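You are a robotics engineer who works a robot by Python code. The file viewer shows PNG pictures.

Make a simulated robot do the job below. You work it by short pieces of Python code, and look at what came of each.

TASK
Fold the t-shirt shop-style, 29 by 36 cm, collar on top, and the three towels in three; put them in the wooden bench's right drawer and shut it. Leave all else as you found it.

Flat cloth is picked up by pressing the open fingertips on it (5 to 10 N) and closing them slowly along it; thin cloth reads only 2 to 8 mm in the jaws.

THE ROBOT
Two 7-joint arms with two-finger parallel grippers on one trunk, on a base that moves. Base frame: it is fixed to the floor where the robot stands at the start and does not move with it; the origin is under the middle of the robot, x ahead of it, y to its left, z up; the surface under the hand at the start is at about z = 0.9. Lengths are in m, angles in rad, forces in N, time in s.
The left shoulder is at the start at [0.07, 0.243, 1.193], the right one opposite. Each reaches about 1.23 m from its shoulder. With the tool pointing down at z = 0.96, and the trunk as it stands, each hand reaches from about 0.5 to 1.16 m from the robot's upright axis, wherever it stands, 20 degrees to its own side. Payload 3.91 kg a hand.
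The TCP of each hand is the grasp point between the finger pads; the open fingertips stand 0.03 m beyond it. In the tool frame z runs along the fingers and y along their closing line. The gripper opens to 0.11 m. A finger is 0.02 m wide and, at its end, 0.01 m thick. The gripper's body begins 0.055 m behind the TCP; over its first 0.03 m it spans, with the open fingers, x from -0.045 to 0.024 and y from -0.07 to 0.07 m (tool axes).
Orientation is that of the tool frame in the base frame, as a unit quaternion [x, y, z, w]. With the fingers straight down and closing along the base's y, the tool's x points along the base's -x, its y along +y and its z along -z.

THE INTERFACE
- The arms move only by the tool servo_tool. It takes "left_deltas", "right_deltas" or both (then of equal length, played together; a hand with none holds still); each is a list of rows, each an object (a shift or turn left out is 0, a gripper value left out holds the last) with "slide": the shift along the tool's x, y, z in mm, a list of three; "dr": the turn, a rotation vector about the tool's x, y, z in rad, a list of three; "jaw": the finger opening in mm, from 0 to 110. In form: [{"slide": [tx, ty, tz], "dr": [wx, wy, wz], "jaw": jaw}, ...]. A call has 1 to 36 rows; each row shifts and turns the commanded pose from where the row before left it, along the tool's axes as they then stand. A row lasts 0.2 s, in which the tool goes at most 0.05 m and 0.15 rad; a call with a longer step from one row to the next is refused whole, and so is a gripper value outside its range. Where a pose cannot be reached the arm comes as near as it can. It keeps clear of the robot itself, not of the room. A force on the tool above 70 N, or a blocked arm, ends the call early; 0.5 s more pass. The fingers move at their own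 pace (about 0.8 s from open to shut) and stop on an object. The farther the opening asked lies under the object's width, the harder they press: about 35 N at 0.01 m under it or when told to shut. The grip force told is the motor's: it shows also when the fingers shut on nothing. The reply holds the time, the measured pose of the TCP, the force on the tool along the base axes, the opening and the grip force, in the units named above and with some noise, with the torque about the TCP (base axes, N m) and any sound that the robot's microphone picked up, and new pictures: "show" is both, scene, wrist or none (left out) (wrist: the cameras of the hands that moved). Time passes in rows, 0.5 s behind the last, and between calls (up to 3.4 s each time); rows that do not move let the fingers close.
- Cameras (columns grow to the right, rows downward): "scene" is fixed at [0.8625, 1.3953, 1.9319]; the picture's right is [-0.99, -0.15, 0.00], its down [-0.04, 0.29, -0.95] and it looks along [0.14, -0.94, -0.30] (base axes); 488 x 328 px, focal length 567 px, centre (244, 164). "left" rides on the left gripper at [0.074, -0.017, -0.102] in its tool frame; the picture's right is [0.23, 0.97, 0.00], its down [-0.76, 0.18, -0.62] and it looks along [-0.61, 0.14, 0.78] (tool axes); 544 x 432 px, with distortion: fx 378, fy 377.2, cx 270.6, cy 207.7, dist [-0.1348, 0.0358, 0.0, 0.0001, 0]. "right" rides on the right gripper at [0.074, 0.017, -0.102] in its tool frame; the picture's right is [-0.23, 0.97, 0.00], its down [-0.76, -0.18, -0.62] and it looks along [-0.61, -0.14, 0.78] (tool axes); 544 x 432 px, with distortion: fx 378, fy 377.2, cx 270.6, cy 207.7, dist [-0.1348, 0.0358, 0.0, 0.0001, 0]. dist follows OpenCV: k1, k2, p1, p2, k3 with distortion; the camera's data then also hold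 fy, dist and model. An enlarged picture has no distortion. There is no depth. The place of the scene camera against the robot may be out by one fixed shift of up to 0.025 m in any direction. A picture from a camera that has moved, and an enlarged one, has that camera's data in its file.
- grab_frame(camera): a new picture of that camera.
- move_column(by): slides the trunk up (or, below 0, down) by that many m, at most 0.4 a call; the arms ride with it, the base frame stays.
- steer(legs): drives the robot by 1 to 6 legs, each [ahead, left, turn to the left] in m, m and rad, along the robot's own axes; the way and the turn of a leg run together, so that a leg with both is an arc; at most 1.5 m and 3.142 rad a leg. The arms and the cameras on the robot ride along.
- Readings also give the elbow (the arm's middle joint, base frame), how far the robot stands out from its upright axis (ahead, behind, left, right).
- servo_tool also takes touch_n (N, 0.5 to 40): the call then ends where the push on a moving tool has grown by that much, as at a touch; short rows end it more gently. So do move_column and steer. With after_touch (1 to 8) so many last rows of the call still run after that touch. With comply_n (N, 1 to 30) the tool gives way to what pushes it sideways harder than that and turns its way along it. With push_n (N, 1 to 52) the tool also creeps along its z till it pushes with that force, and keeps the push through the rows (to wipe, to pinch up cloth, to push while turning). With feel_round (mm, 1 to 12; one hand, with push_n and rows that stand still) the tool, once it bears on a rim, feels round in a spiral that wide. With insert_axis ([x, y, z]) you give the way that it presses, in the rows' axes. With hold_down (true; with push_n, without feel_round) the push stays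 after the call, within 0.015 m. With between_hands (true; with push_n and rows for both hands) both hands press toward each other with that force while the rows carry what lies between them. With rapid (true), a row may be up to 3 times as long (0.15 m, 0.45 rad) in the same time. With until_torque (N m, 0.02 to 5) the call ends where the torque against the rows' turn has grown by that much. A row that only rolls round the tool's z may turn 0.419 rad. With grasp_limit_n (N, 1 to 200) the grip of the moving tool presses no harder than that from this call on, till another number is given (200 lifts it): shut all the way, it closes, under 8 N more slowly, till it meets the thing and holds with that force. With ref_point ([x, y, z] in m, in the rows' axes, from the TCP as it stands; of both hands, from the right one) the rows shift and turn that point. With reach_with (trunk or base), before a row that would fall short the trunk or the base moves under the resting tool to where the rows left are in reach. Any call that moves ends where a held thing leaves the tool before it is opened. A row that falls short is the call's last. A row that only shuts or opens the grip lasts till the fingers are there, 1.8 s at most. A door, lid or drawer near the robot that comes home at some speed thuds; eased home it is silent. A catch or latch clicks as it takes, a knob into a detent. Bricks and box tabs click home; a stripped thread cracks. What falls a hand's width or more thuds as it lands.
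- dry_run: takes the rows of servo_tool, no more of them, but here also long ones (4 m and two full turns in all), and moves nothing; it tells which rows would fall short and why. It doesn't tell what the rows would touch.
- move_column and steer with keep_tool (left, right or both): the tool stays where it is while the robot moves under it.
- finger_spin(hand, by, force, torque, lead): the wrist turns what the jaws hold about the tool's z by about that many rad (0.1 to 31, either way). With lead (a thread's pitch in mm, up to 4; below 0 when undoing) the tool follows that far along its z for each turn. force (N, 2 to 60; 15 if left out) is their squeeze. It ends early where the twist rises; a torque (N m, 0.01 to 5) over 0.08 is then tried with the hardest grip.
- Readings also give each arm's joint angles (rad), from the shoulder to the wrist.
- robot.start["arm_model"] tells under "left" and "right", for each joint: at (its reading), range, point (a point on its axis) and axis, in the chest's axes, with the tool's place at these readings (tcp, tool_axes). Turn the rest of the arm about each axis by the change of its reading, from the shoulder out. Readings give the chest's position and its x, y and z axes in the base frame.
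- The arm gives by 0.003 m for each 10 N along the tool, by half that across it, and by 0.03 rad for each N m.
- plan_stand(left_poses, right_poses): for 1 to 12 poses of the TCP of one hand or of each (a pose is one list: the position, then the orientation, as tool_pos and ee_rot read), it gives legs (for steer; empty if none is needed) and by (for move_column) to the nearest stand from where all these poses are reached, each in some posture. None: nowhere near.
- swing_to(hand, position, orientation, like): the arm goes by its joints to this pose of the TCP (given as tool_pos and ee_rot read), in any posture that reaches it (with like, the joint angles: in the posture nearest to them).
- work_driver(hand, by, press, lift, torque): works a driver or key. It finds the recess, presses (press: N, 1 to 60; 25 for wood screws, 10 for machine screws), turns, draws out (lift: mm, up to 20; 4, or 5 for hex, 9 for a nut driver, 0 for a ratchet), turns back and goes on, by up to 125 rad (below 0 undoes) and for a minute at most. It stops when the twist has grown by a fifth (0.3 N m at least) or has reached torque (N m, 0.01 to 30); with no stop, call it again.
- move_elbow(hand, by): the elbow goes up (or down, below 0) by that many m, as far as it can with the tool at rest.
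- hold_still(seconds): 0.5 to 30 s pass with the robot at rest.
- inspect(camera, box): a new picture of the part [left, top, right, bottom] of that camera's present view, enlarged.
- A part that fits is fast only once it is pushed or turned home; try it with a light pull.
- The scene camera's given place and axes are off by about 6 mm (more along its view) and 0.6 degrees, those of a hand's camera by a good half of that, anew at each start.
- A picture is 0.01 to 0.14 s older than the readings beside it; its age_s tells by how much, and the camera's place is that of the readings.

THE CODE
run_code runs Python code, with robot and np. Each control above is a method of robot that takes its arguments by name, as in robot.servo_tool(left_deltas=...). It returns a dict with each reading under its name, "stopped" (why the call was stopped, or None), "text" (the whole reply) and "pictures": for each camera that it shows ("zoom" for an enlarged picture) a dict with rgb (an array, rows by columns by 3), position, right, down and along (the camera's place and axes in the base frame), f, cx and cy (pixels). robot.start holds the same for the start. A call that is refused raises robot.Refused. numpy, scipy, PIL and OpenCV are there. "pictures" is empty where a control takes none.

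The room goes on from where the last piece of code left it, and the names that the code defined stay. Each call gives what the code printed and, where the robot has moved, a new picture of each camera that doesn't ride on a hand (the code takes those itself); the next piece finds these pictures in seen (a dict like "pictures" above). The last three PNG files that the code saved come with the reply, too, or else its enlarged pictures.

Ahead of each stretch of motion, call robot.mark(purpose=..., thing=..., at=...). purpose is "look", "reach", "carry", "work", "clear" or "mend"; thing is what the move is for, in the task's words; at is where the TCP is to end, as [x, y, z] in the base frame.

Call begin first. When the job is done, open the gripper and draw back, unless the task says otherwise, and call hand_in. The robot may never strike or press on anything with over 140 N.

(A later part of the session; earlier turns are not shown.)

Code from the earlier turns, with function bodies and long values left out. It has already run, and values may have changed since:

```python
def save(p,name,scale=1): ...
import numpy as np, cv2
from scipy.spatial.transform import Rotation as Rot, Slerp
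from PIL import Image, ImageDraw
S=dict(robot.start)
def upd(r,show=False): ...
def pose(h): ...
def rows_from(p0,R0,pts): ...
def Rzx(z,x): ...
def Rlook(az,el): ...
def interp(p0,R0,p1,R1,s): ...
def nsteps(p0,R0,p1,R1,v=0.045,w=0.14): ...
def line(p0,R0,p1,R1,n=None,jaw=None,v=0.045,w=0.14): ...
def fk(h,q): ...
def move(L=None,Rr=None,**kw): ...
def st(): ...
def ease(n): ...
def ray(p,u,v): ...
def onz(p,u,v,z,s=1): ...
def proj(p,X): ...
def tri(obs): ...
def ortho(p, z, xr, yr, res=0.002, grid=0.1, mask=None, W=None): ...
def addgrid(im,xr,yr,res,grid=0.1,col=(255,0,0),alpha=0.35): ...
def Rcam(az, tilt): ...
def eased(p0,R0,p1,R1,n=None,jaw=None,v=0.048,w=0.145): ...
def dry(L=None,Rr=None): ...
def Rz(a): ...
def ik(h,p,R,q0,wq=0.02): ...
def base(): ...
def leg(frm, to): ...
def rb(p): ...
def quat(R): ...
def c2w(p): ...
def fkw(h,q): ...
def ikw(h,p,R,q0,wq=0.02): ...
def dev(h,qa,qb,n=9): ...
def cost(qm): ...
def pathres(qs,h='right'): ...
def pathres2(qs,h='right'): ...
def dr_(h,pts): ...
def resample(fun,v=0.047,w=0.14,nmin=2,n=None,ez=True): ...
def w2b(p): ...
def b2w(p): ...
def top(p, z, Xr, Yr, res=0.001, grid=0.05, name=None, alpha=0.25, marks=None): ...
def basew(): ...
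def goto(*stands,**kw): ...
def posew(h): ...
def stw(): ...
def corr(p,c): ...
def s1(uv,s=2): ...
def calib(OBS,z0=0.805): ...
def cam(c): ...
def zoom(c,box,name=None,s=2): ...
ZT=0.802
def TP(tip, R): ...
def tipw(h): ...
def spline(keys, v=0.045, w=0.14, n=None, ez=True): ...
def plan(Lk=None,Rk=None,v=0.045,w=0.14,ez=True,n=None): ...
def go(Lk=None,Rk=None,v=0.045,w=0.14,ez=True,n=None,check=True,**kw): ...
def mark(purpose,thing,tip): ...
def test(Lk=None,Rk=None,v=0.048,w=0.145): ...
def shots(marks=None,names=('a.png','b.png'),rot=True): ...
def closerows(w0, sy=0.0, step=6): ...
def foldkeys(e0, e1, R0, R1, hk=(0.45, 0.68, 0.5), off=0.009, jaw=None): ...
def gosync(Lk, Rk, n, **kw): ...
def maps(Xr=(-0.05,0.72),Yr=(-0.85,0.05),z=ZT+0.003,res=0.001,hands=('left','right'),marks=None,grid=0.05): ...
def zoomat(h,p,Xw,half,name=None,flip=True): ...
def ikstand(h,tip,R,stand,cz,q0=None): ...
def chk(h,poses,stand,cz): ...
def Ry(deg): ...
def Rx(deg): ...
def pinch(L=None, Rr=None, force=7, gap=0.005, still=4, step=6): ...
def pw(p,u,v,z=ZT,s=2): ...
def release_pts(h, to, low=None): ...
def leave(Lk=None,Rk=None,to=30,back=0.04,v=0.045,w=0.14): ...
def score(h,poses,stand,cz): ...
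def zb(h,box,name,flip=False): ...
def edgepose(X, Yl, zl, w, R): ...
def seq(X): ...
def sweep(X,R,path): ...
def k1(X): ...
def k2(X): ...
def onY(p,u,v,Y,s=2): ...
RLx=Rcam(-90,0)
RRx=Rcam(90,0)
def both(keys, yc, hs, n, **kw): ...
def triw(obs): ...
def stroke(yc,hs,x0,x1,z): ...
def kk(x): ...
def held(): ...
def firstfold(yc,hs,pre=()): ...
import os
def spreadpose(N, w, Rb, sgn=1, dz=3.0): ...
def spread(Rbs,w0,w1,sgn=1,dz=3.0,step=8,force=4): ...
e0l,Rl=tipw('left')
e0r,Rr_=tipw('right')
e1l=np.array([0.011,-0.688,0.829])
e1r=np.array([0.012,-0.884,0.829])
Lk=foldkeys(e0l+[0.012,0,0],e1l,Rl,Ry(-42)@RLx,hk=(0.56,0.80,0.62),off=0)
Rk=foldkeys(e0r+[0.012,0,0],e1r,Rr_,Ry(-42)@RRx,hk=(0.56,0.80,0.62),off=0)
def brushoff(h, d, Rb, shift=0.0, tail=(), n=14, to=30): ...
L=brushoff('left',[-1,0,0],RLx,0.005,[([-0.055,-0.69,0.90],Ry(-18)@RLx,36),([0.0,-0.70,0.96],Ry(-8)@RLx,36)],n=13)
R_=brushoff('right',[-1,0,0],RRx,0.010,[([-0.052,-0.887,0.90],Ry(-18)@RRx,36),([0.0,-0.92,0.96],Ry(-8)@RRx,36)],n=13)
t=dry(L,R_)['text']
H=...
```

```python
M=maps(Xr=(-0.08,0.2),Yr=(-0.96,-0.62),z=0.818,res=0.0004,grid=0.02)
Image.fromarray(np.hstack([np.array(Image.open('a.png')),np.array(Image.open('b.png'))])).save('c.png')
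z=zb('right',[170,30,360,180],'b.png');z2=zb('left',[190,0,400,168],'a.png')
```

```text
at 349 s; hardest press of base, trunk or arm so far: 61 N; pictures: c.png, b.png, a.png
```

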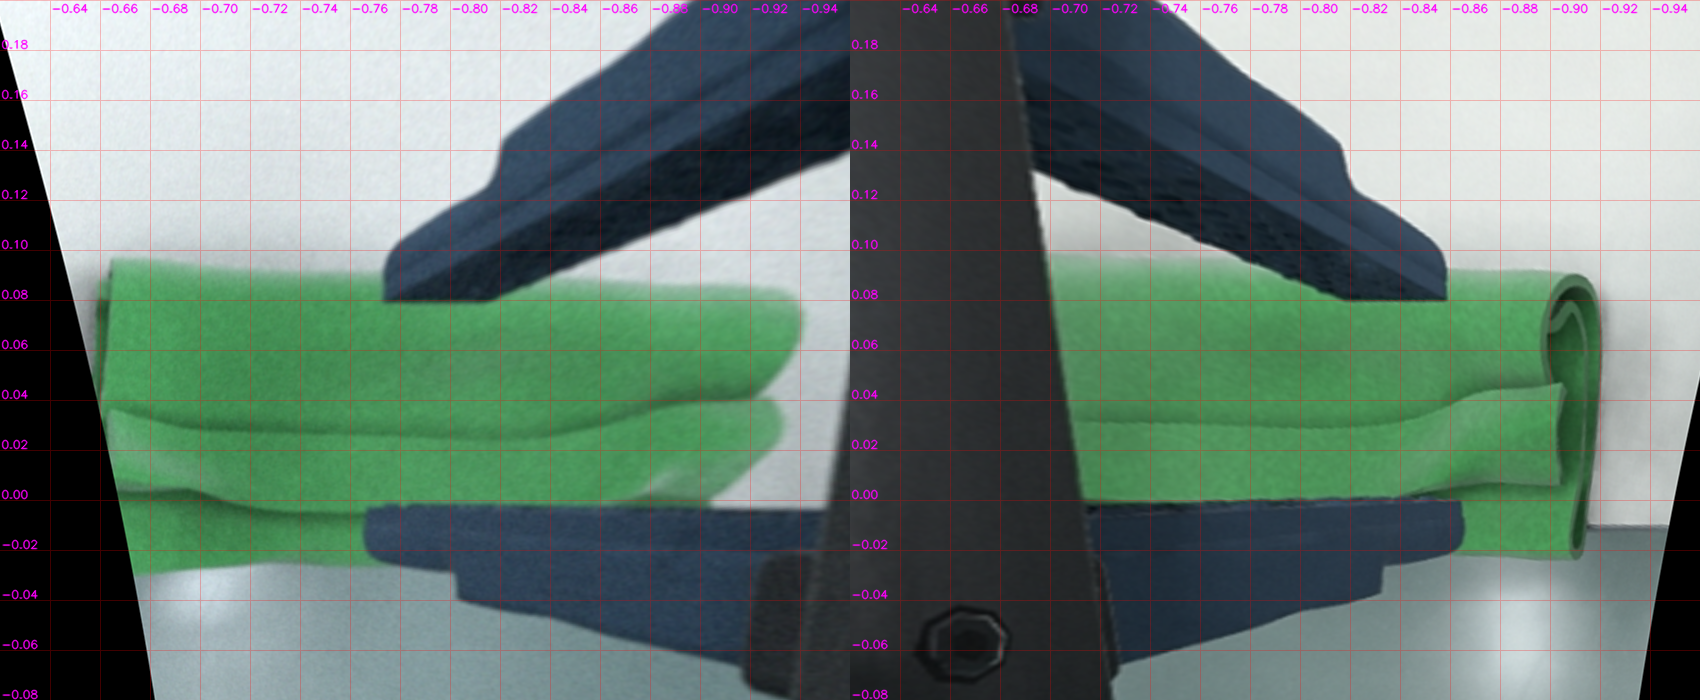

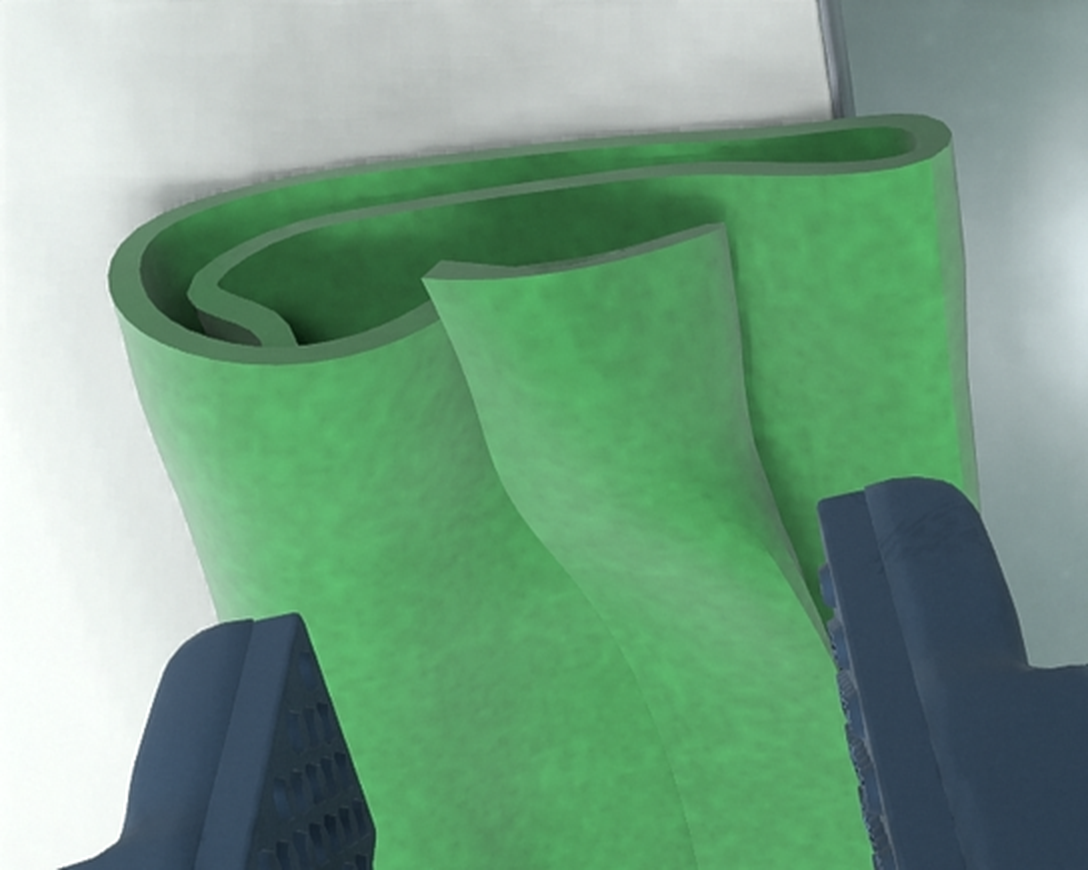

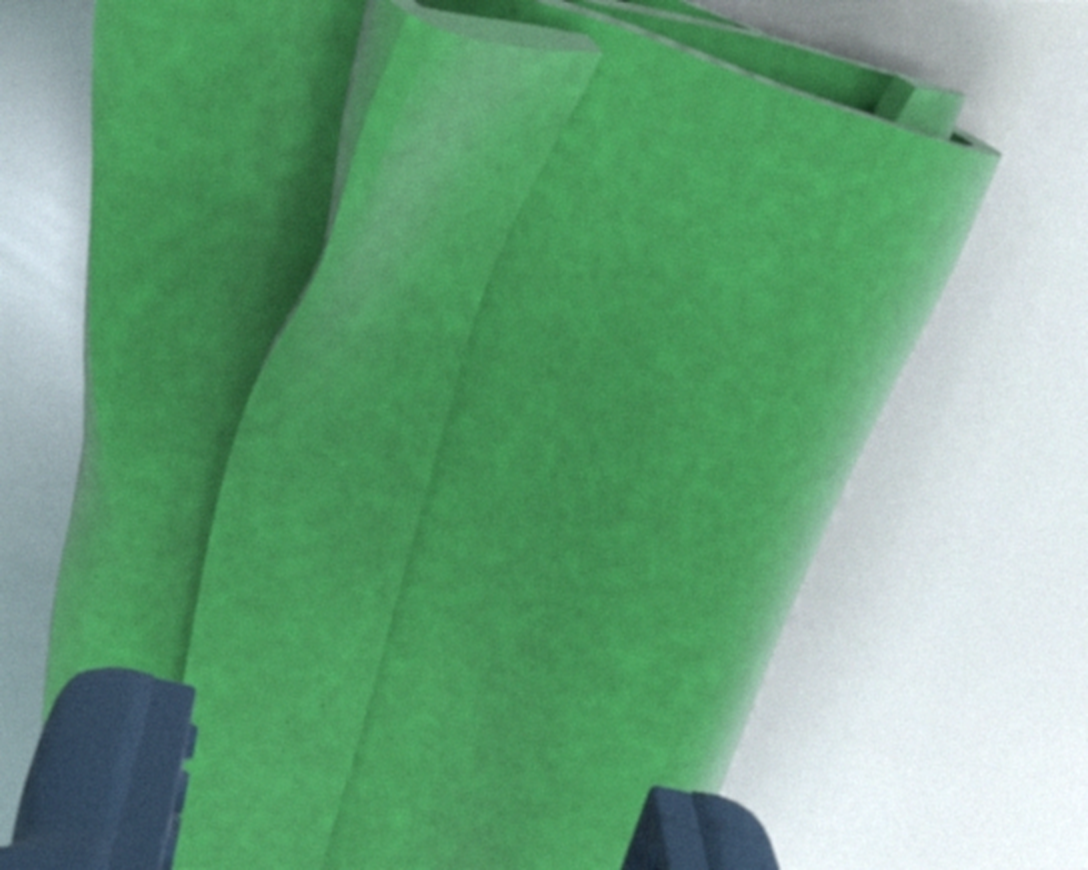

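```python
NL=np.array([0.051,-0.705,0.8135]);NR=np.array([0.055,-0.868,0.8135])
kl=spreadpose(NL,12,RLx,-1,2.0);kr=spreadpose(NR,12,RRx,-1,2.0)
mark('mend','green towel',kl[0]+[0.03,0,0])
gosync([(kl[0]+[-0.008,0,0.05],kl[1],12),(kl[0]+[-0.002,0,0.012],kl[1],12),(kl[0],kl[1],12)],[(kr[0]+[-0.008,0,0.05],kr[1],12),(kr[0]+[-0.002,0,0.012],kr[1],12),(kr[0],kr[1],12)],12,)
stw();H0=shots(names=('c.png','d.png'))
go([(kl[0]+[0.028,0,0],kl[1],12)],[(kr[0]+[0.030,0,0],kr[1],12)],n=6)
stw();H=shots()
Image.fromarray(np.hstack([np.array(Image.open('c.png')),np.array(Image.open('d.png'))])).save('c.png');os.remove('d.png')
```

```text
L tip [ 0.0392 -0.7044  0.8151] z [-0.1 -0.  -1. ] x [ 0.  1. -0.] F [-0.5 -0.6  2.2] w 0.0122 gf 0.1 q [ 1.26  0.51 -1.58  1.83  1.36 -1.51 -0.24] el [-0.1  -0.23  1.09]
R tip [ 0.0433 -0.8681  0.8149] z [-0.09 -0.01 -1.  ] x [ 0.   -1.    0.01] F [ 0.1 -0.1  2.8] w 0.0115 gf 0.3 q [ 1.36  0.78 -1.69  1.92  1.41 -1.41 -0.42] el [-0.17 -1.3   1.15]
t 351.7 base [-0.6357 -0.6997 -0.4331] chest z 1.2393
L tip [ 0.0681 -0.7052  0.8145] z [-0.09  0.   -1.  ] x [0. 1. 0.] F [-0.6 -0.5  1.9] w 0.0122 gf 0.4 q [ 1.27  0.49 -1.57  1.77  1.36 -1.51 -0.29] el [-0.09 -0.24  1.09]
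R tip [ 0.0742 -0.8681  0.8146] z [-0.09  0.   -1.  ] x [-0.01 -1.   -0.  ] F [-0.2  0.7  3.3] w 0.0115 gf 0.1 q [ 1.37  0.76 -1.69  1.85  1.43 -1.4  -0.46] el [-0.16 -1.29  1.15]
t 353.4 base [-0.6357 -0.6997 -0.4331] chest z 1.24
at 353 s; hardest press of base, trunk or arm so far: 61 N; pictures: scene, a.png, b.png
```

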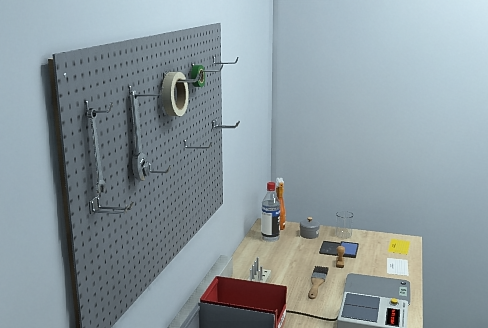

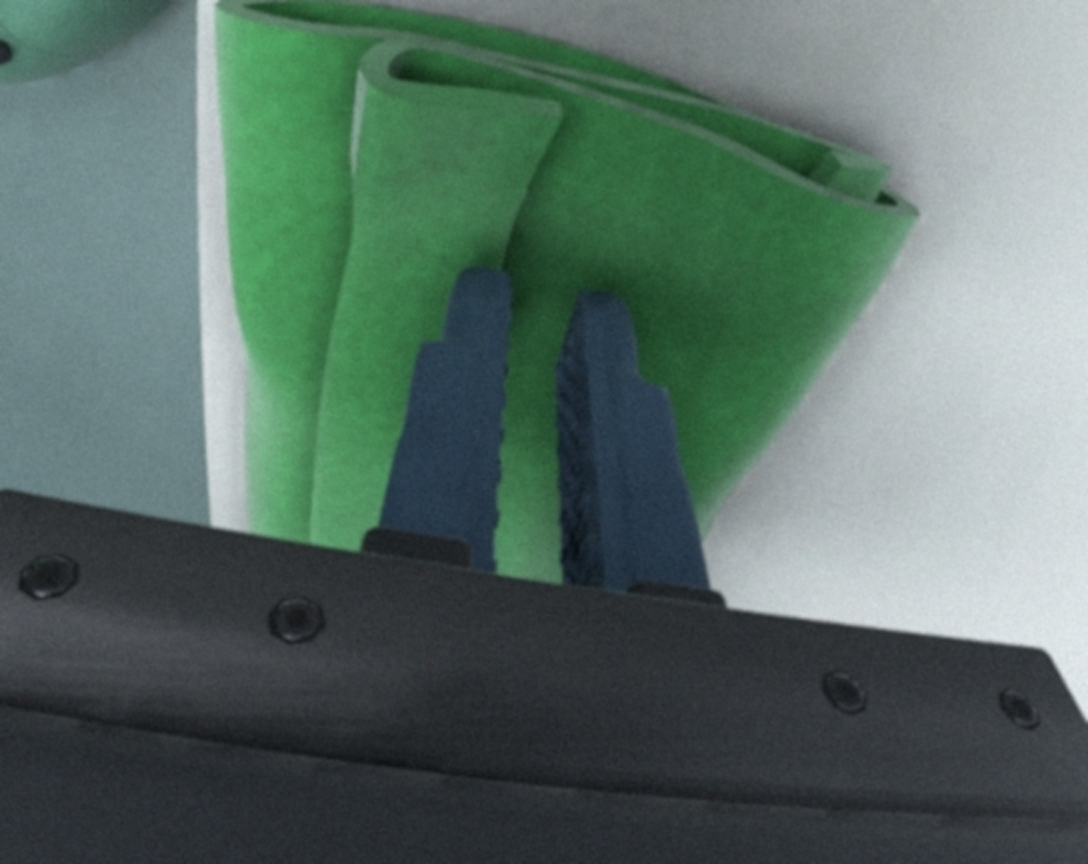

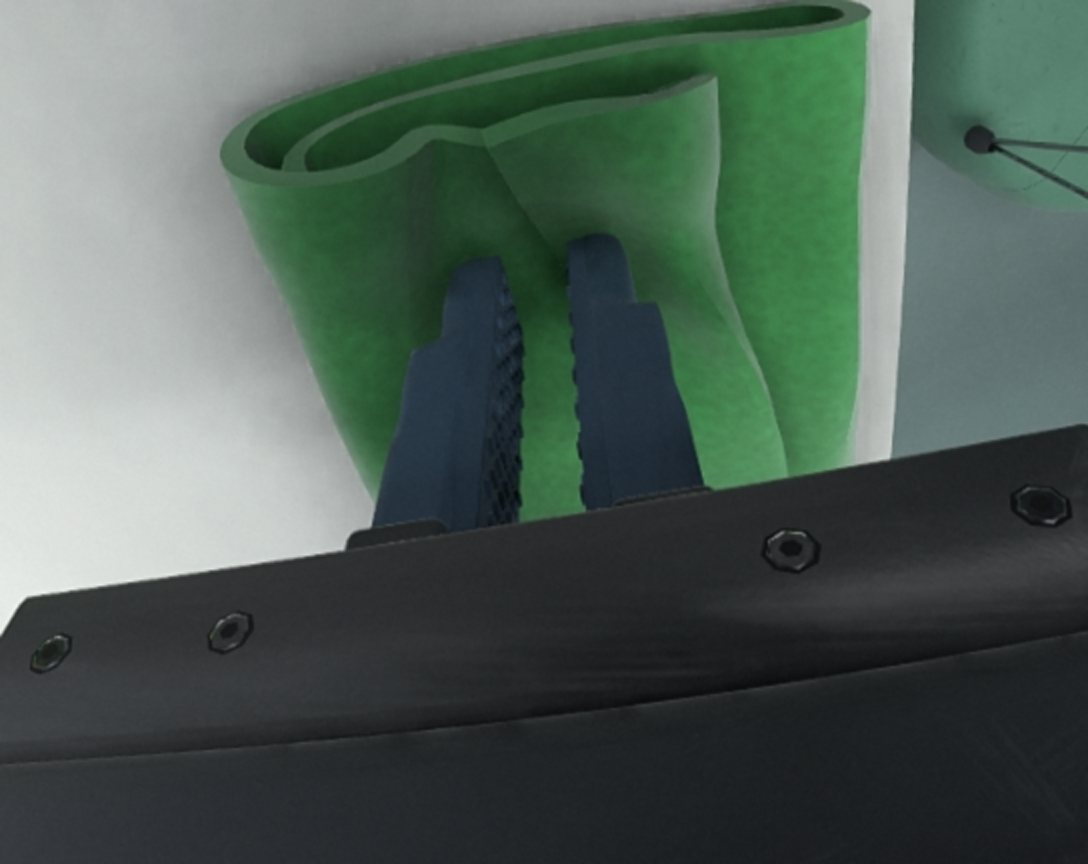

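```python
print(pw(H['left'],232,280,0.808),pw(H['left'],348,270,0.815),pw(H['left'],900,240,0.812),pw(H['right'],862,200,0.808),pw(H['right'],718,250,0.82),pw(H['right'],265,270,0.82))
NL=np.array([0.012,-0.705,0.8085]);NR=np.array([0.014,-0.868,0.8085])
kl=spreadpose(NL,54,RLx,1,5.0);kr=spreadpose(NR,56,RRx,1,5.0)
pl0,Rl=tipw('left');pr0,Rr_=tipw('right')
mark('mend','green towel',kl[0]+[0.014,0,0])
gosync([(pl0+[0,0,0.012],Rl,12),(pl0+[-0.004,0,0.024],RLx,12),(kl[0]+[0,0,0.028],kl[1],54),(kl[0]+[0,0,0.02],kl[1],54),(kl[0]+[0,0,0.001],kl[1],54)],
       [(pr0+[0,0,0.012],Rr_,12),(pr0+[-0.004,0,0.024],RRx,12),(kr[0]+[0,0,0.028],kr[1],56),(kr[0]+[0,0,0.02],kr[1],56),(kr[0]+[0,0,0.001],kr[1],56)],12)
upd(robot.servo_tool(left_deltas=[{}]*2,right_deltas=[{}]*2,push_n=5))
stw();H=shots()
```

```text
[ 0.0011 -0.7176  0.808 ] [ 0.0279 -0.7046  0.815 ] [ 0.1276 -0.6711  0.812 ] [ 0.0062 -0.868   0.808 ] [ 0.0406 -0.8711  0.82  ] [ 0.1232 -0.8909  0.82  ]
L tip [ 0.0443 -0.7057  0.8122] z [ 0.07  0.   -1.  ] x [-0.  1.  0.] F [-0.9 -0.4  3.9] w 0.054 gf 0.5 q [ 1.27  0.52 -1.61  1.9   1.18 -1.46 -0.16] el [-0.1  -0.22  1.1 ]
R tip [ 0.0472 -0.8682  0.8105] z [ 0.08  0.   -1.  ] x [ 0. -1. -0.] F [0.9 0.4 3. ] w 0.0562 gf 0.1 q [ 1.36  0.81 -1.72  2.    1.22 -1.33 -0.34] el [-0.18 -1.31  1.15]
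t 356.7 base [-0.6357 -0.6997 -0.4331] chest z 1.2396
at 357 s; hardest press of base, trunk or arm so far: 61 N; pictures: scene, a.png, b.png
```

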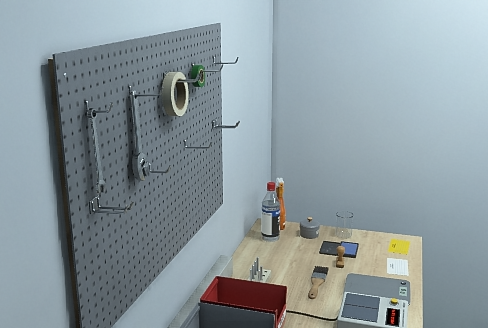

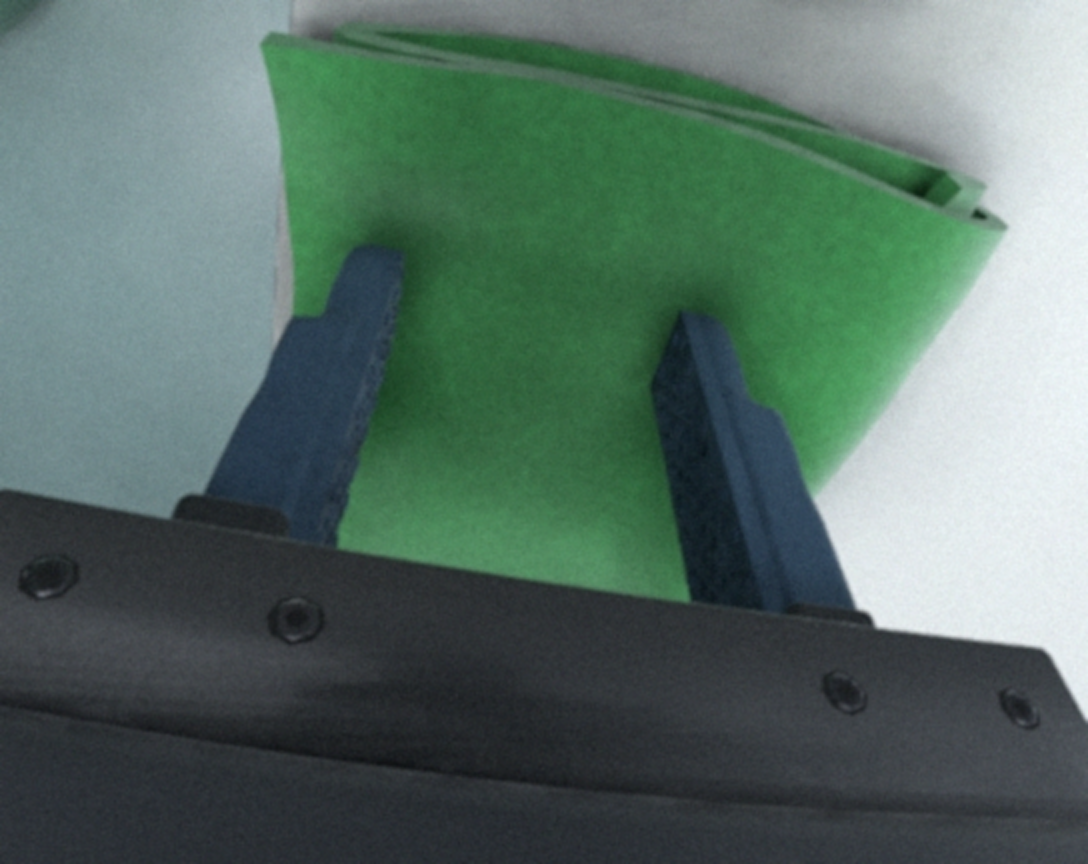

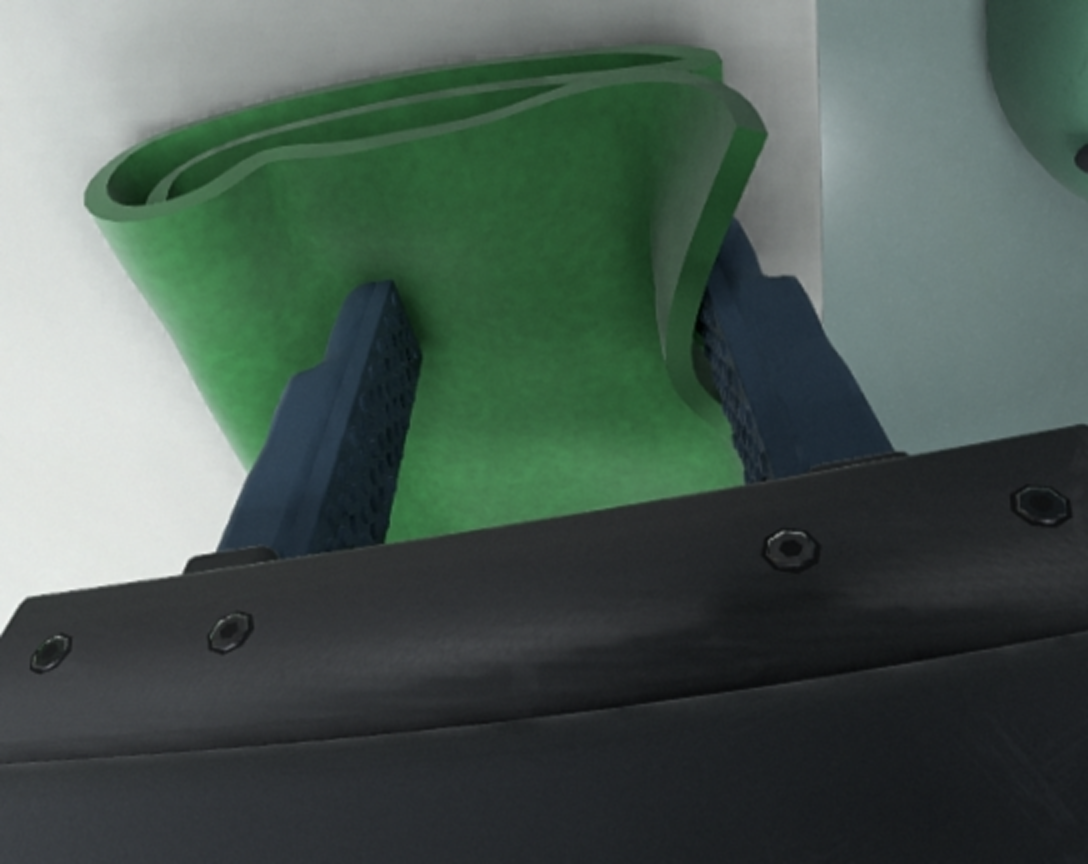

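```python
pl0,Rl=tipw('left');pr0,Rr_=tipw('right')
NRn=pr0-spreadpose([0,0,0],56,RRx,1,5.0)[0]
FL=pl0+Rl[:,1]*0.032;print(FL,NRn)
FL[2]=0.8130
L=[];R_=[]
for i,(dx,dz,w) in enumerate([(0,2,56),(0,8,56),(0.003,8,62),(0.007,8,68),(0.012,8,74),(0.016,8,79),(0.017,8,79),(0.017,8,79)]):
    L.append((*TP(*spreadpose(FL+[dx,0,0],54,RLx,-1,dz)),None))
    R_.append((*TP(*spreadpose(NRn,w if i>5 else max(56,w-3),RRx,1,5.0)),float(w)))
move(L,R_);stw();H=shots()
```

```text
[ 0.0763 -0.7057  0.8145] [ 0.0143 -0.8682  0.808 ]
L tip [ 0.0617 -0.7054  0.8156] z [-0.12 -0.   -0.99] x [-0.  1.  0.] F [-0.8 -0.4  1.9] w 0.054 gf 0.0 q [ 1.27  0.49 -1.57  1.77  1.39 -1.52 -0.28] el [-0.09 -0.24  1.09]
R tip [ 0.059  -0.8679  0.8103] z [ 0.06 -0.   -1.  ] x [ 0. -1.  0.] F [0.1 0.2 1.7] w 0.0788 gf 0.0 q [ 1.36  0.8  -1.71  1.96  1.25 -1.34 -0.36] el [-0.18 -1.31  1.15]
t 358.5 base [-0.6357 -0.6997 -0.4331] chest z 1.2395
at 358 s; hardest press of base, trunk or arm so far: 61 N; pictures: scene, a.png, b.png
```

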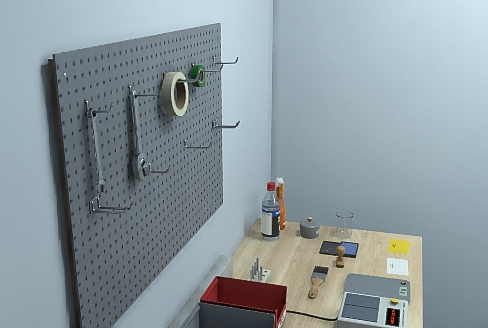

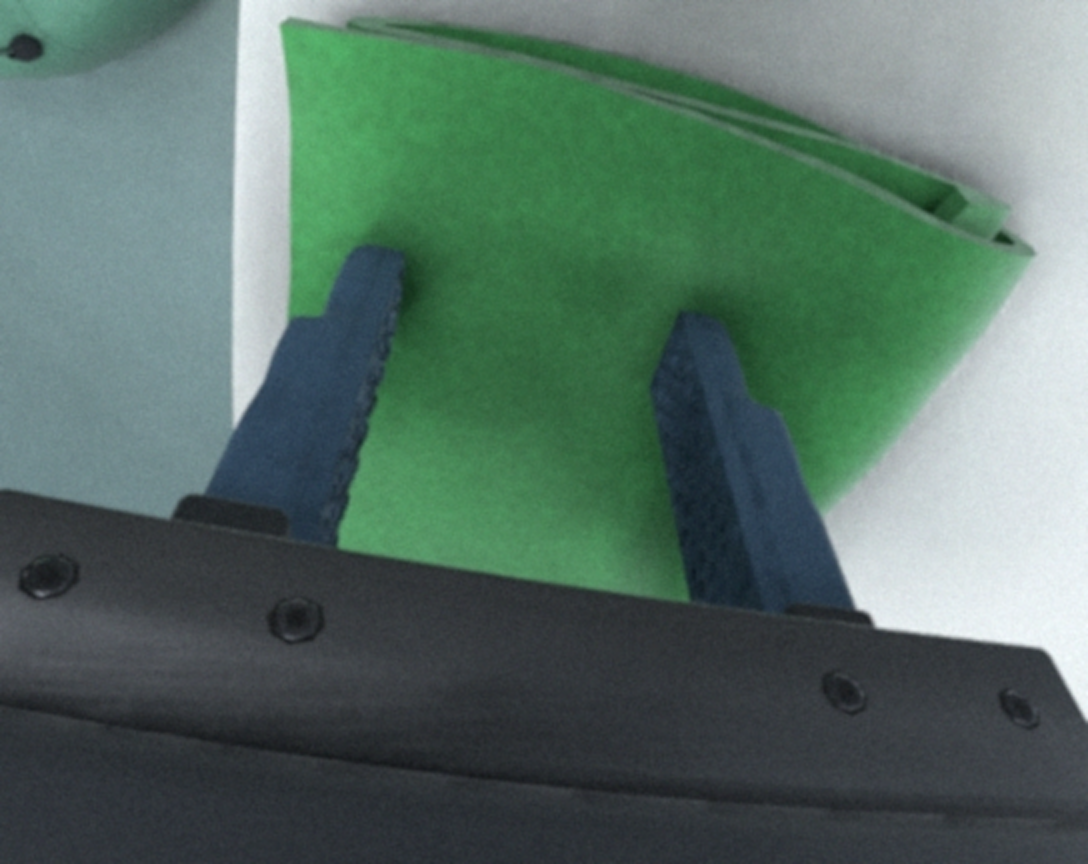

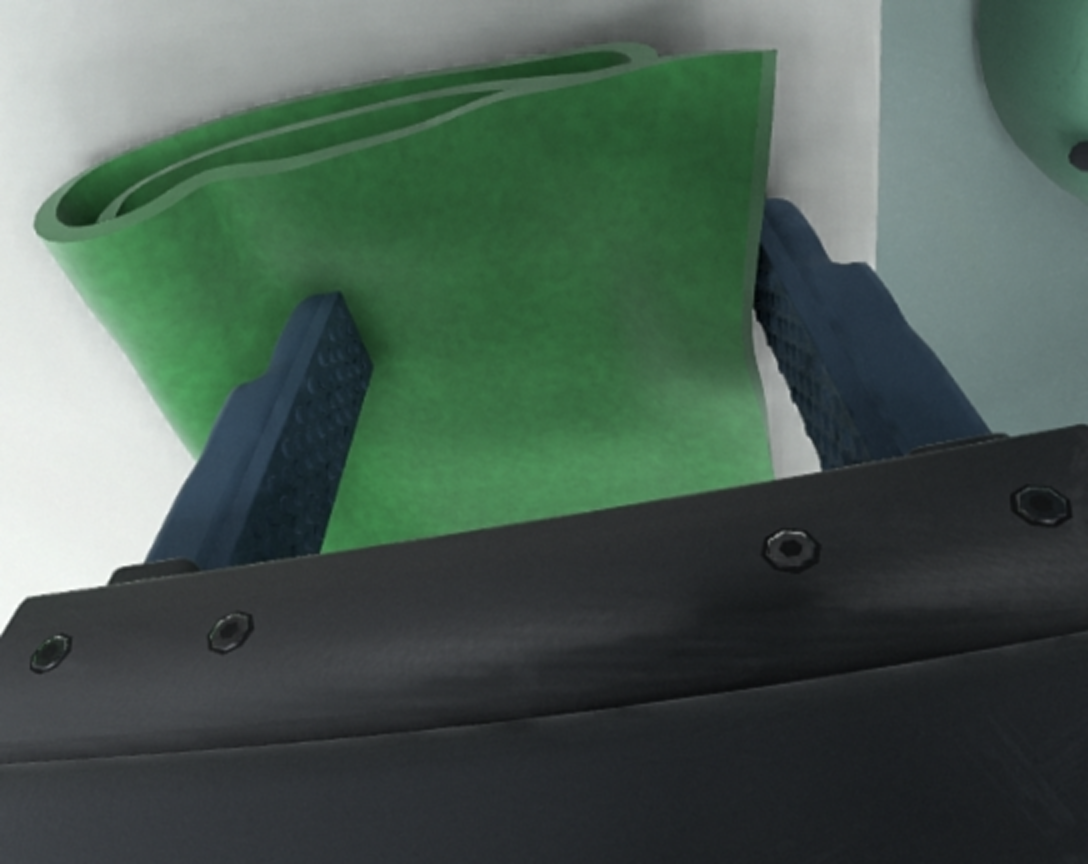

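```python
a=[pw(H['left'],283,22,0.812),pw(H['left'],350,22,0.806),pw(H['left'],1033,252,0.815)];b=[pw(H['right'],775,52,0.812),pw(H['right'],657,48,0.806),pw(H['right'],35,225,0.817)]
print(np.array(a),np.array(b))
dl=-0.030-a[1][0];dr=-0.030-b[1][0];print(dl,dr)
pl0,Rl=tipw('left');pr0,Rr_=tipw('right')
if -0.07<min(dl,dr) and max(dl,dr)<-0.03:
    mark('work','green towel',pl0+[dl,0,0])
    go([(pl0+[dl,0,0],Rl)],[(pr0+[dr,0,0],Rr_)],n=7)
    stw();H=shots()
```

```text
[[ 0.0038 -0.663   0.812 ]
 [ 0.0138 -0.6617  0.806 ]
 [ 0.1435 -0.6641  0.815 ]] [[ 0.0126 -0.9067  0.812 ]
 [ 0.0311 -0.9095  0.806 ]
 [ 0.1528 -0.9081  0.817 ]]
-0.0438 -0.0611
L tip [ 0.0175 -0.705   0.8155] z [-0.12 -0.   -0.99] x [-0.  1.  0.] F [ 0.2 -0.7  1.4] w 0.054 gf 0.6 q [ 1.26  0.52 -1.58  1.87  1.37 -1.51 -0.21] el [-0.1  -0.22  1.09]
R tip [-0.0023 -0.8684  0.8103] z [ 0.06  0.   -1.  ] x [ 0. -1.  0.] F [ 0.9 -0.5  1.7] w 0.0788 gf 0.2 q [ 1.34  0.84 -1.73  2.09  1.2  -1.35 -0.27] el [-0.2  -1.32  1.15]
t 360.3 base [-0.6357 -0.6997 -0.4331] chest z 1.2398
at 360 s; hardest press of base, trunk or arm so far: 61 N; pictures: scene, a.png, b.png
```

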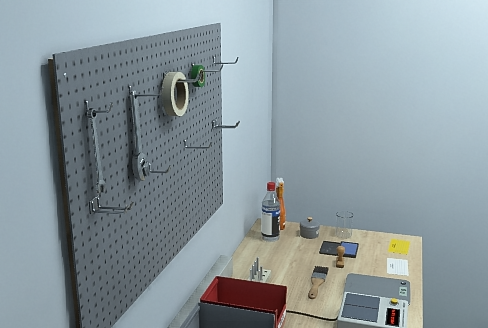

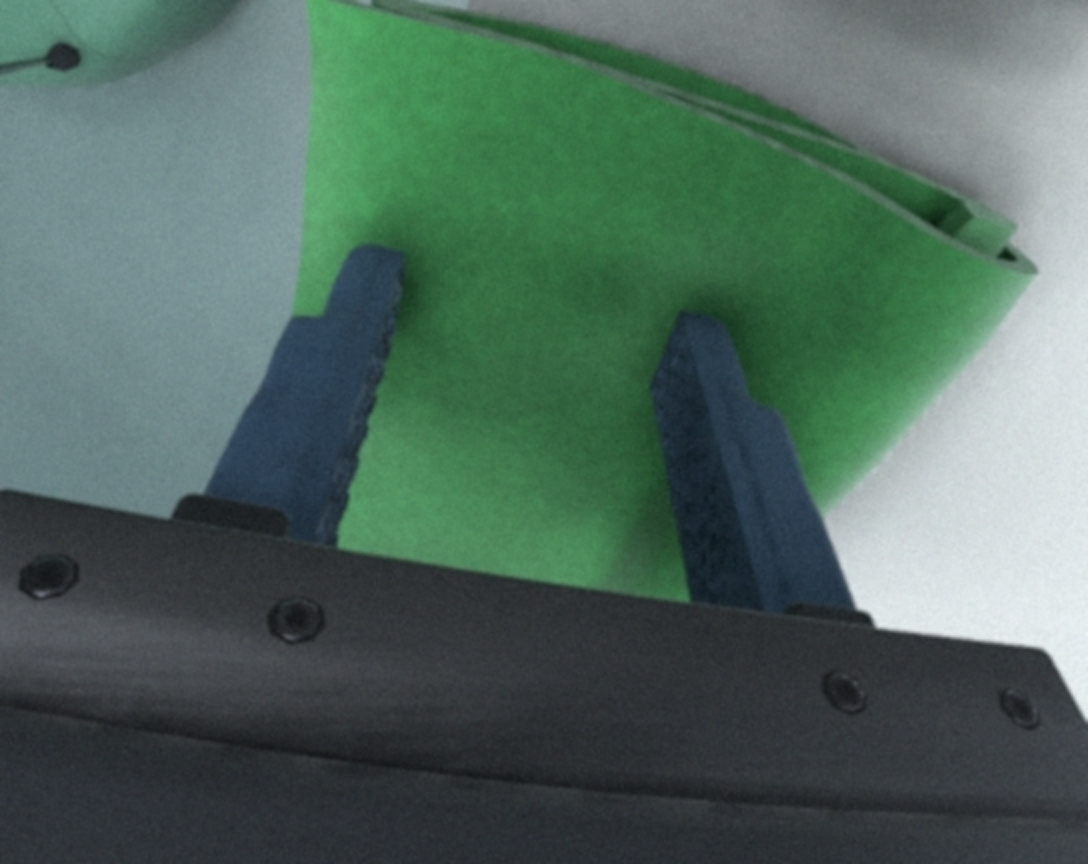

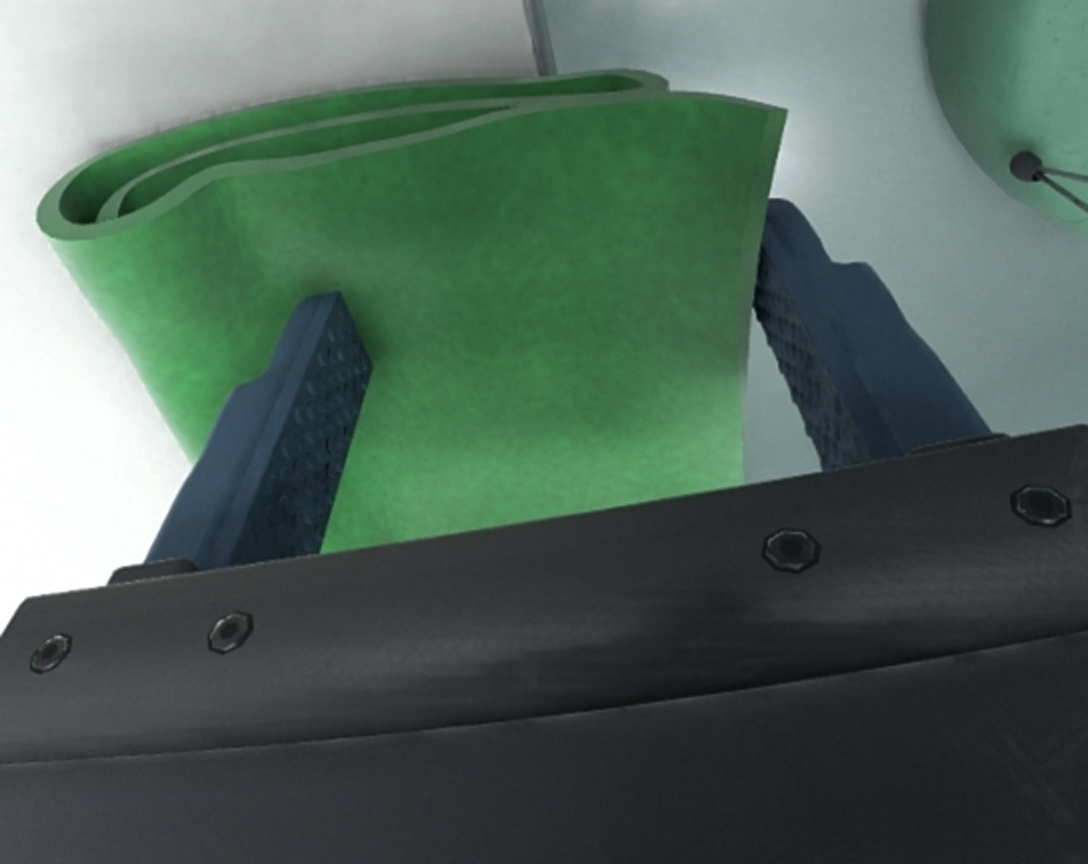

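```python
pl0,Rl=tipw('left');pr0,Rr_=tipw('right')
mark('clear','green towel',[0.04,-0.72,0.96])
gosync([(pl0+[0,0,0.012],Rl,54),(pl0+[0,0,0.05],RLx,54),([0.04,-0.70,0.96],RLx,34)],[(pr0+[-0.004,0,0.012],Rr_,90),(pr0+[-0.004,0,0.055],RRx,90),([0.04,-0.92,0.96],RRx,34)],9)
stw();M=maps(Xr=(-0.1,0.2),Yr=(-0.96,-0.6),z=0.812,res=0.0005,grid=0.02)
Image.fromarray(np.hstack([np.array(Image.open('a.png')),np.array(Image.open('b.png'))])).save('c.png');H=shots()
st=(-0.43,-0.70,0)
chk('left',[([0.485,-0.83,0.805],RLx),([0.55,-0.83,1.23],Ry(-12)@RLx),([0.6,-0.415,1.25],Ry(-15)@RLx),([0.2,-0.415,0.855],Ry(-38)@RLx),([0.35,-0.415,0.83],Ry(40)@RLx),([0.54,-0.415,0.805],RLx)],st,1.24)
chk('right',[([0.485,-1.015,0.805],RRx),([0.55,-1.015,1.23],Ry(-12)@RRx),([0.6,-0.605,1.25],Ry(-15)@RRx),([0.2,-0.605,0.855],Ry(-38)@RRx),([0.35,-0.605,0.83],Ry(40)@RRx),([0.54,-0.605,0.805],RRx)],st,1.24)
print(S['text'][-900:])
```

```text
L tip [ 0.0404 -0.7     0.96  ] z [ 0.  0. -1.] x [0. 1. 0.] F [-0.5 -0.3 -0.1] w 0.0338 gf 0.0 q [ 1.42  0.54 -1.49  1.96  1.44 -1.61 -0.17] el [-0.09 -0.21  1.17]
R tip [ 0.0399 -0.9197  0.9595] z [-0.01  0.   -1.  ] x [-0. -1. -0.] F [0.8 0.1 0.1] w 0.0346 gf 0.0 q [ 1.52  0.92 -1.62  2.06  1.5  -1.51 -0.44] el [-0.21 -1.35  1.22]
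t 363.2 base [-0.6357 -0.6997 -0.4331] chest z 1.2389
   l [ 0.485 -0.83   0.805] q [ 1.36  0.08 -1.64  1.03  1.43 -1.39 -0.6 ] err 0.000 el [ 0.16 -0.45  1.13] margin j2 0.49
   l [ 0.55 -0.83  1.23] q [ 1.77  0.06 -1.49  0.96  1.51 -1.63 -0.67] err 0.000 el [ 0.16 -0.46  1.36] margin j6 0.38
   l [ 0.6   -0.415  1.25 ] q [ 1.77  0.57 -1.48  1.11  1.49 -1.6  -1.04] err 0.000 el [ 0.09 -0.19  1.34] margin j6 0.41
   l [ 0.2   -0.415  0.855] q [ 1.17  1.18 -1.65  2.36  0.47 -1.2  -0.15] err 0.000 el [-0.15  0.03  1.15] margin j4 0.16
   l [ 0.35  -0.415  0.83 ] q [ 1.19  0.65 -1.39  1.28  1.72 -2.   -0.88] err 0.000 el [ 0.05 -0.16  1.08] margin j6 0.01
   l [ 0.54  -0.415  0.805] q [ 1.25  0.58 -1.4   1.13  1.33 -1.45 -1.03] err 0.000 el [ 0.08 -0.19  1.1 ] margin j6 0.56
   r [ 0.485 -1.015  0.805] q [ 1.34  0.72 -1.61  1.32  1.45 -1.35 -0.95] err 0.000 el [ 0.05 -1.27  1.15] margin j6 0.66
   r [ 0.55  -1.015  1.23 ] q [ 1.75  0.69 -1.47  1.27  1.52 -1.64 -1.  ] err 0.000 el [ 0.06 -1.25  1.33] margin j6 0.37
   r [ 0.6   -0.605  1.25 ] q [ 1.78  0.05 -1.49  0.84  1.48 -1.59 -0.79] err 0.000 el [ 0.15 -0.93  1.37] margin j6 0.41
   r [ 0.2   -0.605  0.855] q [ 1.27  0.36 -1.73  2.12  0.54 -1.65  0.22] err 0.000 el [ 0.12 -1.1   1.09] margin j6 0.36
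   r [ 0.35  -0.605  0.83 ] q [ 1.13  0.11 -1.25  1.04  1.62 -2.   -0.58] err 0.000 el [ 0.12 -0.96  1.03] margin j6 0.01
   r [ 0.54  -0.605  0.805] q [ 1.26  0.05 -1.39  0.86  1.23 -1.49 -0.78] err 0.000 el [ 0.15 -0.93  1.09] margin j2 0.46
time: 0.0
left_tool_pos: [0.8947, -0.0769, 0.9886]
left_ee_rot: [-0.001, 1.0, 0.001, 0.0]
left_ft_force: [0.0, 0.0, 0.0]
left_torque: [0.0, 0.0, 0.0]
left_grip_width: 0.1102
left_finger_force: 0.0
left_joint angles: [1.424, 0.236, -1.344, 1.307, 1.372, -1.712, 1.04]
left_elbow: [0.6, 0.334, 1.123]
right_tool_pos: [0.5292, -0.7121, 0.9819]
right_ee_rot: [0.0, 1.0, 0.001, 0.0]
right_ft_force: [0.0, 0.0, 0.0]
right_torque: [0.0, 0.0, 0.0]
right_grip_width: 0.1102
right_finger_force: 0.1
right_joint angles: [1.435, -0.108, 1.478, 1.95, 1.679, 1.695, 1.312]
right_elbow: [0.607, -0.2209, 1.123]
trunk travel left (down, up): [-0.638, 0.302]
robot x, y, heading: [-0.0015, 0.0003, 0.0]
stands out: [0.95, 0.27, 0.42, 0.78]
chest position: [0.0135, -0.0022, 1.1921]
chest axes: [[0.9999, 0.0002, -0.0113], [-0.0001, 1.0, 0.0019], [0.0113, -0.0019, 0.9999]]
at 363 s; hardest press of base, trunk or arm so far: 61 N; pictures: scene, c.png, a.png, b.png
```

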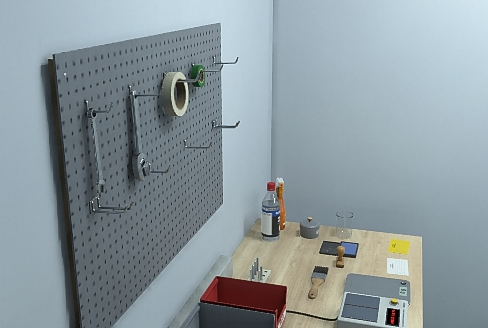

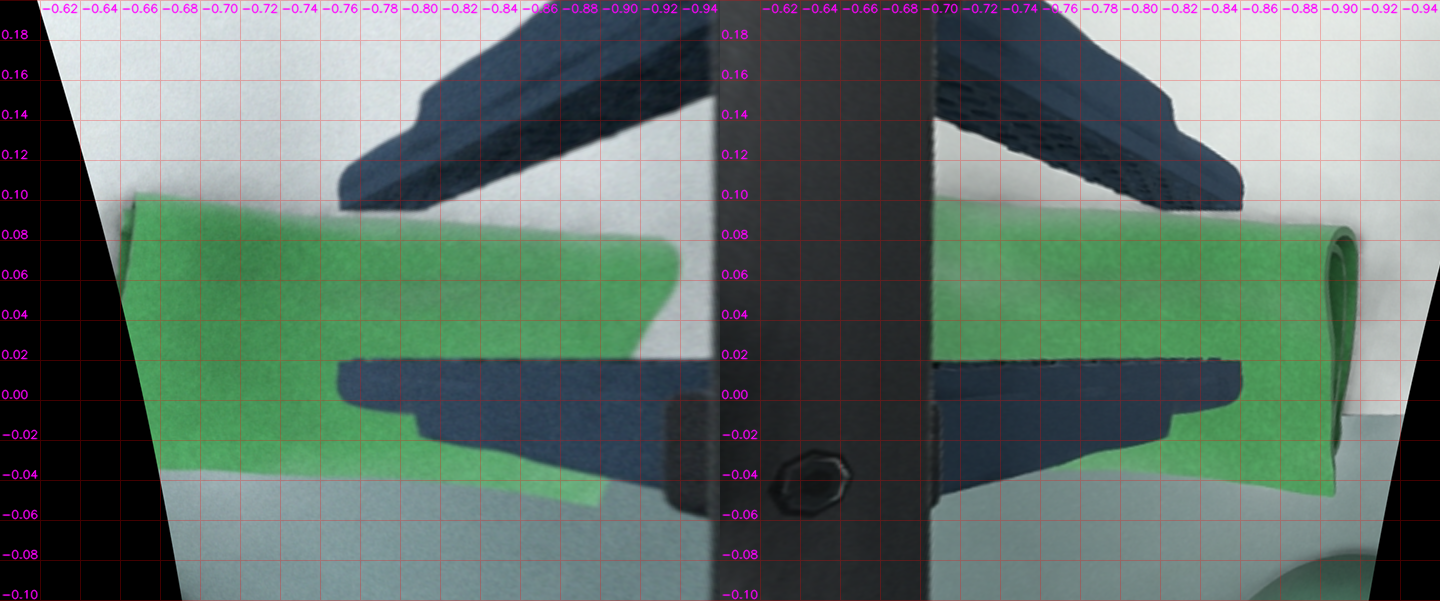

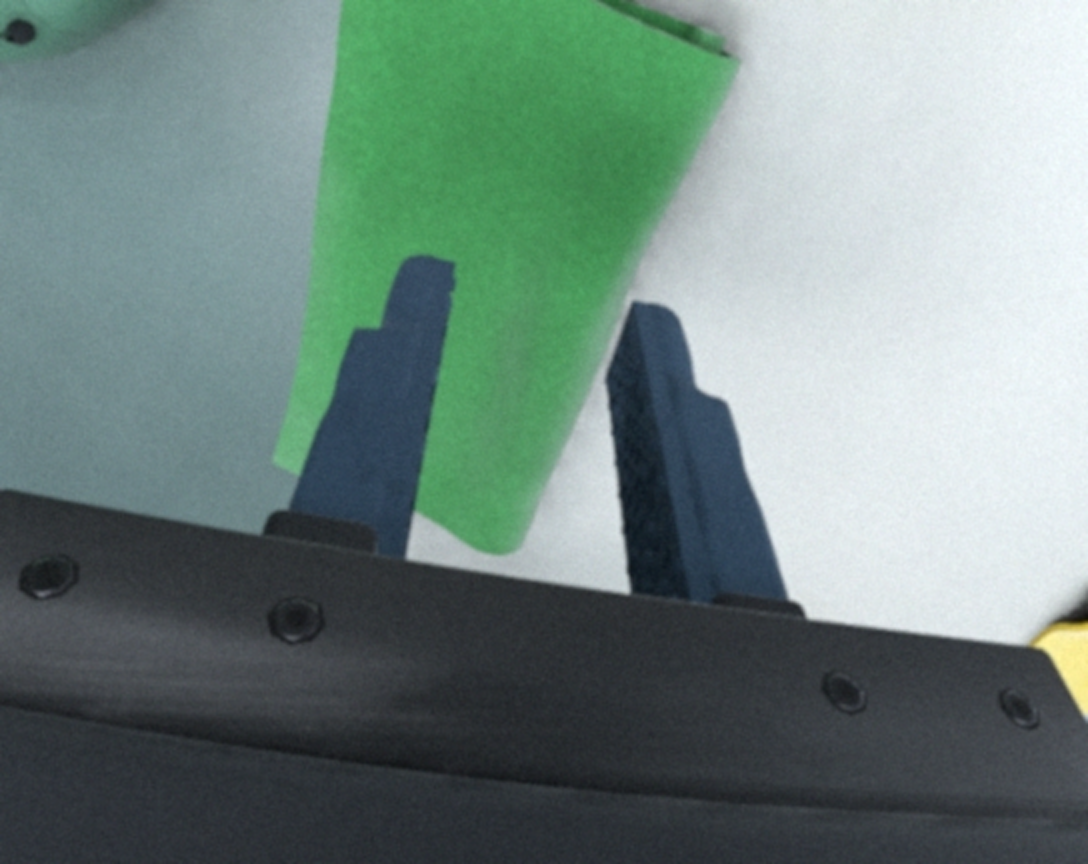

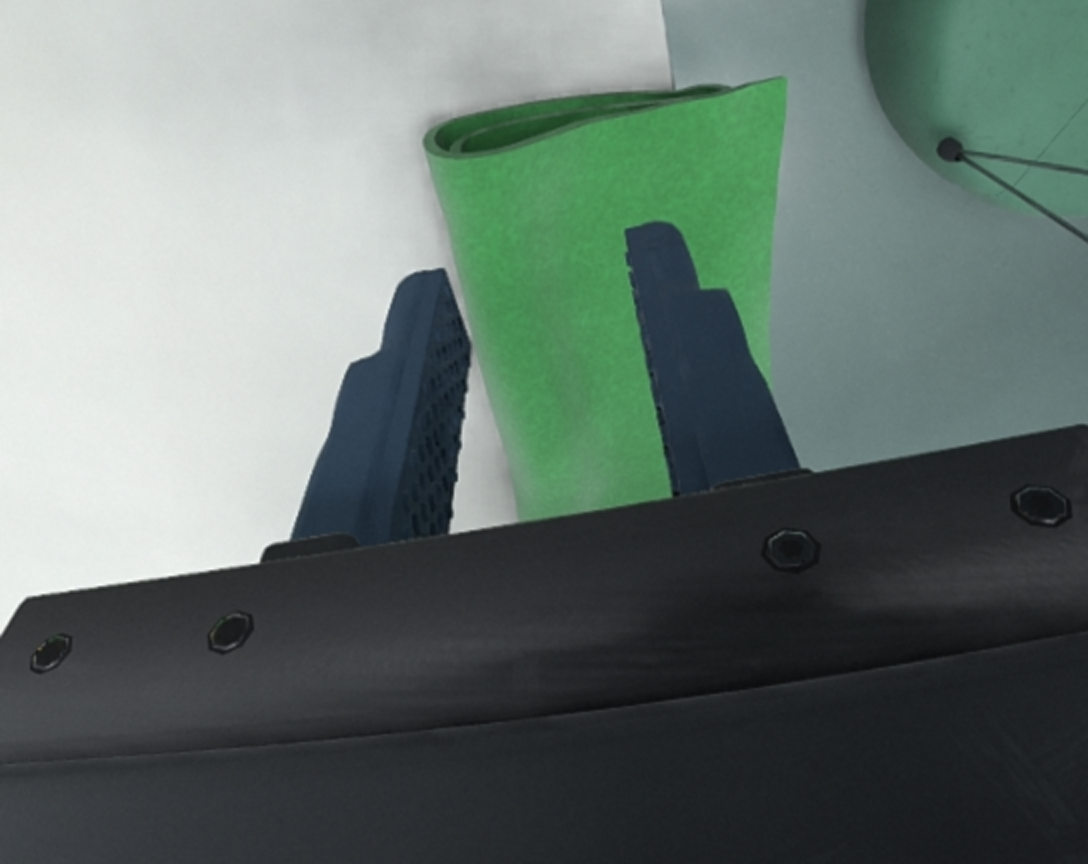

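```python
mark('reach','yellow towel',[0.485,-0.83,0.805])
goto((-0.41,-0.70,0))
gosync([([0.47,-0.825,0.895],RLx,34)],[([0.47,-1.012,0.895],RRx,34)],9)
stw();M=maps(Xr=(0.38,0.72),Yr=(-1.1,-0.74),z=ZT+0.003,res=0.0005,grid=0.02)
Image.fromarray(np.hstack([np.array(Image.open('a.png')),np.array(Image.open('b.png'))])).save('c.png');H=shots()
```

```text
L tip [ 0.4702 -0.8247  0.8944] z [-0.  0. -1.] x [-0.  1.  0.] F [ 0.1 -0.6 -0.1] w 0.0338 gf 0.0 q [ 1.4   0.16 -1.52  1.25  1.4  -1.53 -0.5 ] el [ 0.19 -0.4   1.15]
R tip [ 0.4708 -1.0122  0.8948] z [-0. -0. -1.] x [-0. -1.  0.] F [0.6 0.1 0.2] w 0.0346 gf 0.1 q [ 1.47  0.81 -1.63  1.51  1.5  -1.43 -0.85] el [ 0.06 -1.3   1.2 ]
t 368.8 base [-0.4117 -0.7009  0.4264] chest z 1.2382
at 369 s; hardest press of base, trunk or arm so far: 61 N; pictures: scene, c.png, a.png, b.png
```

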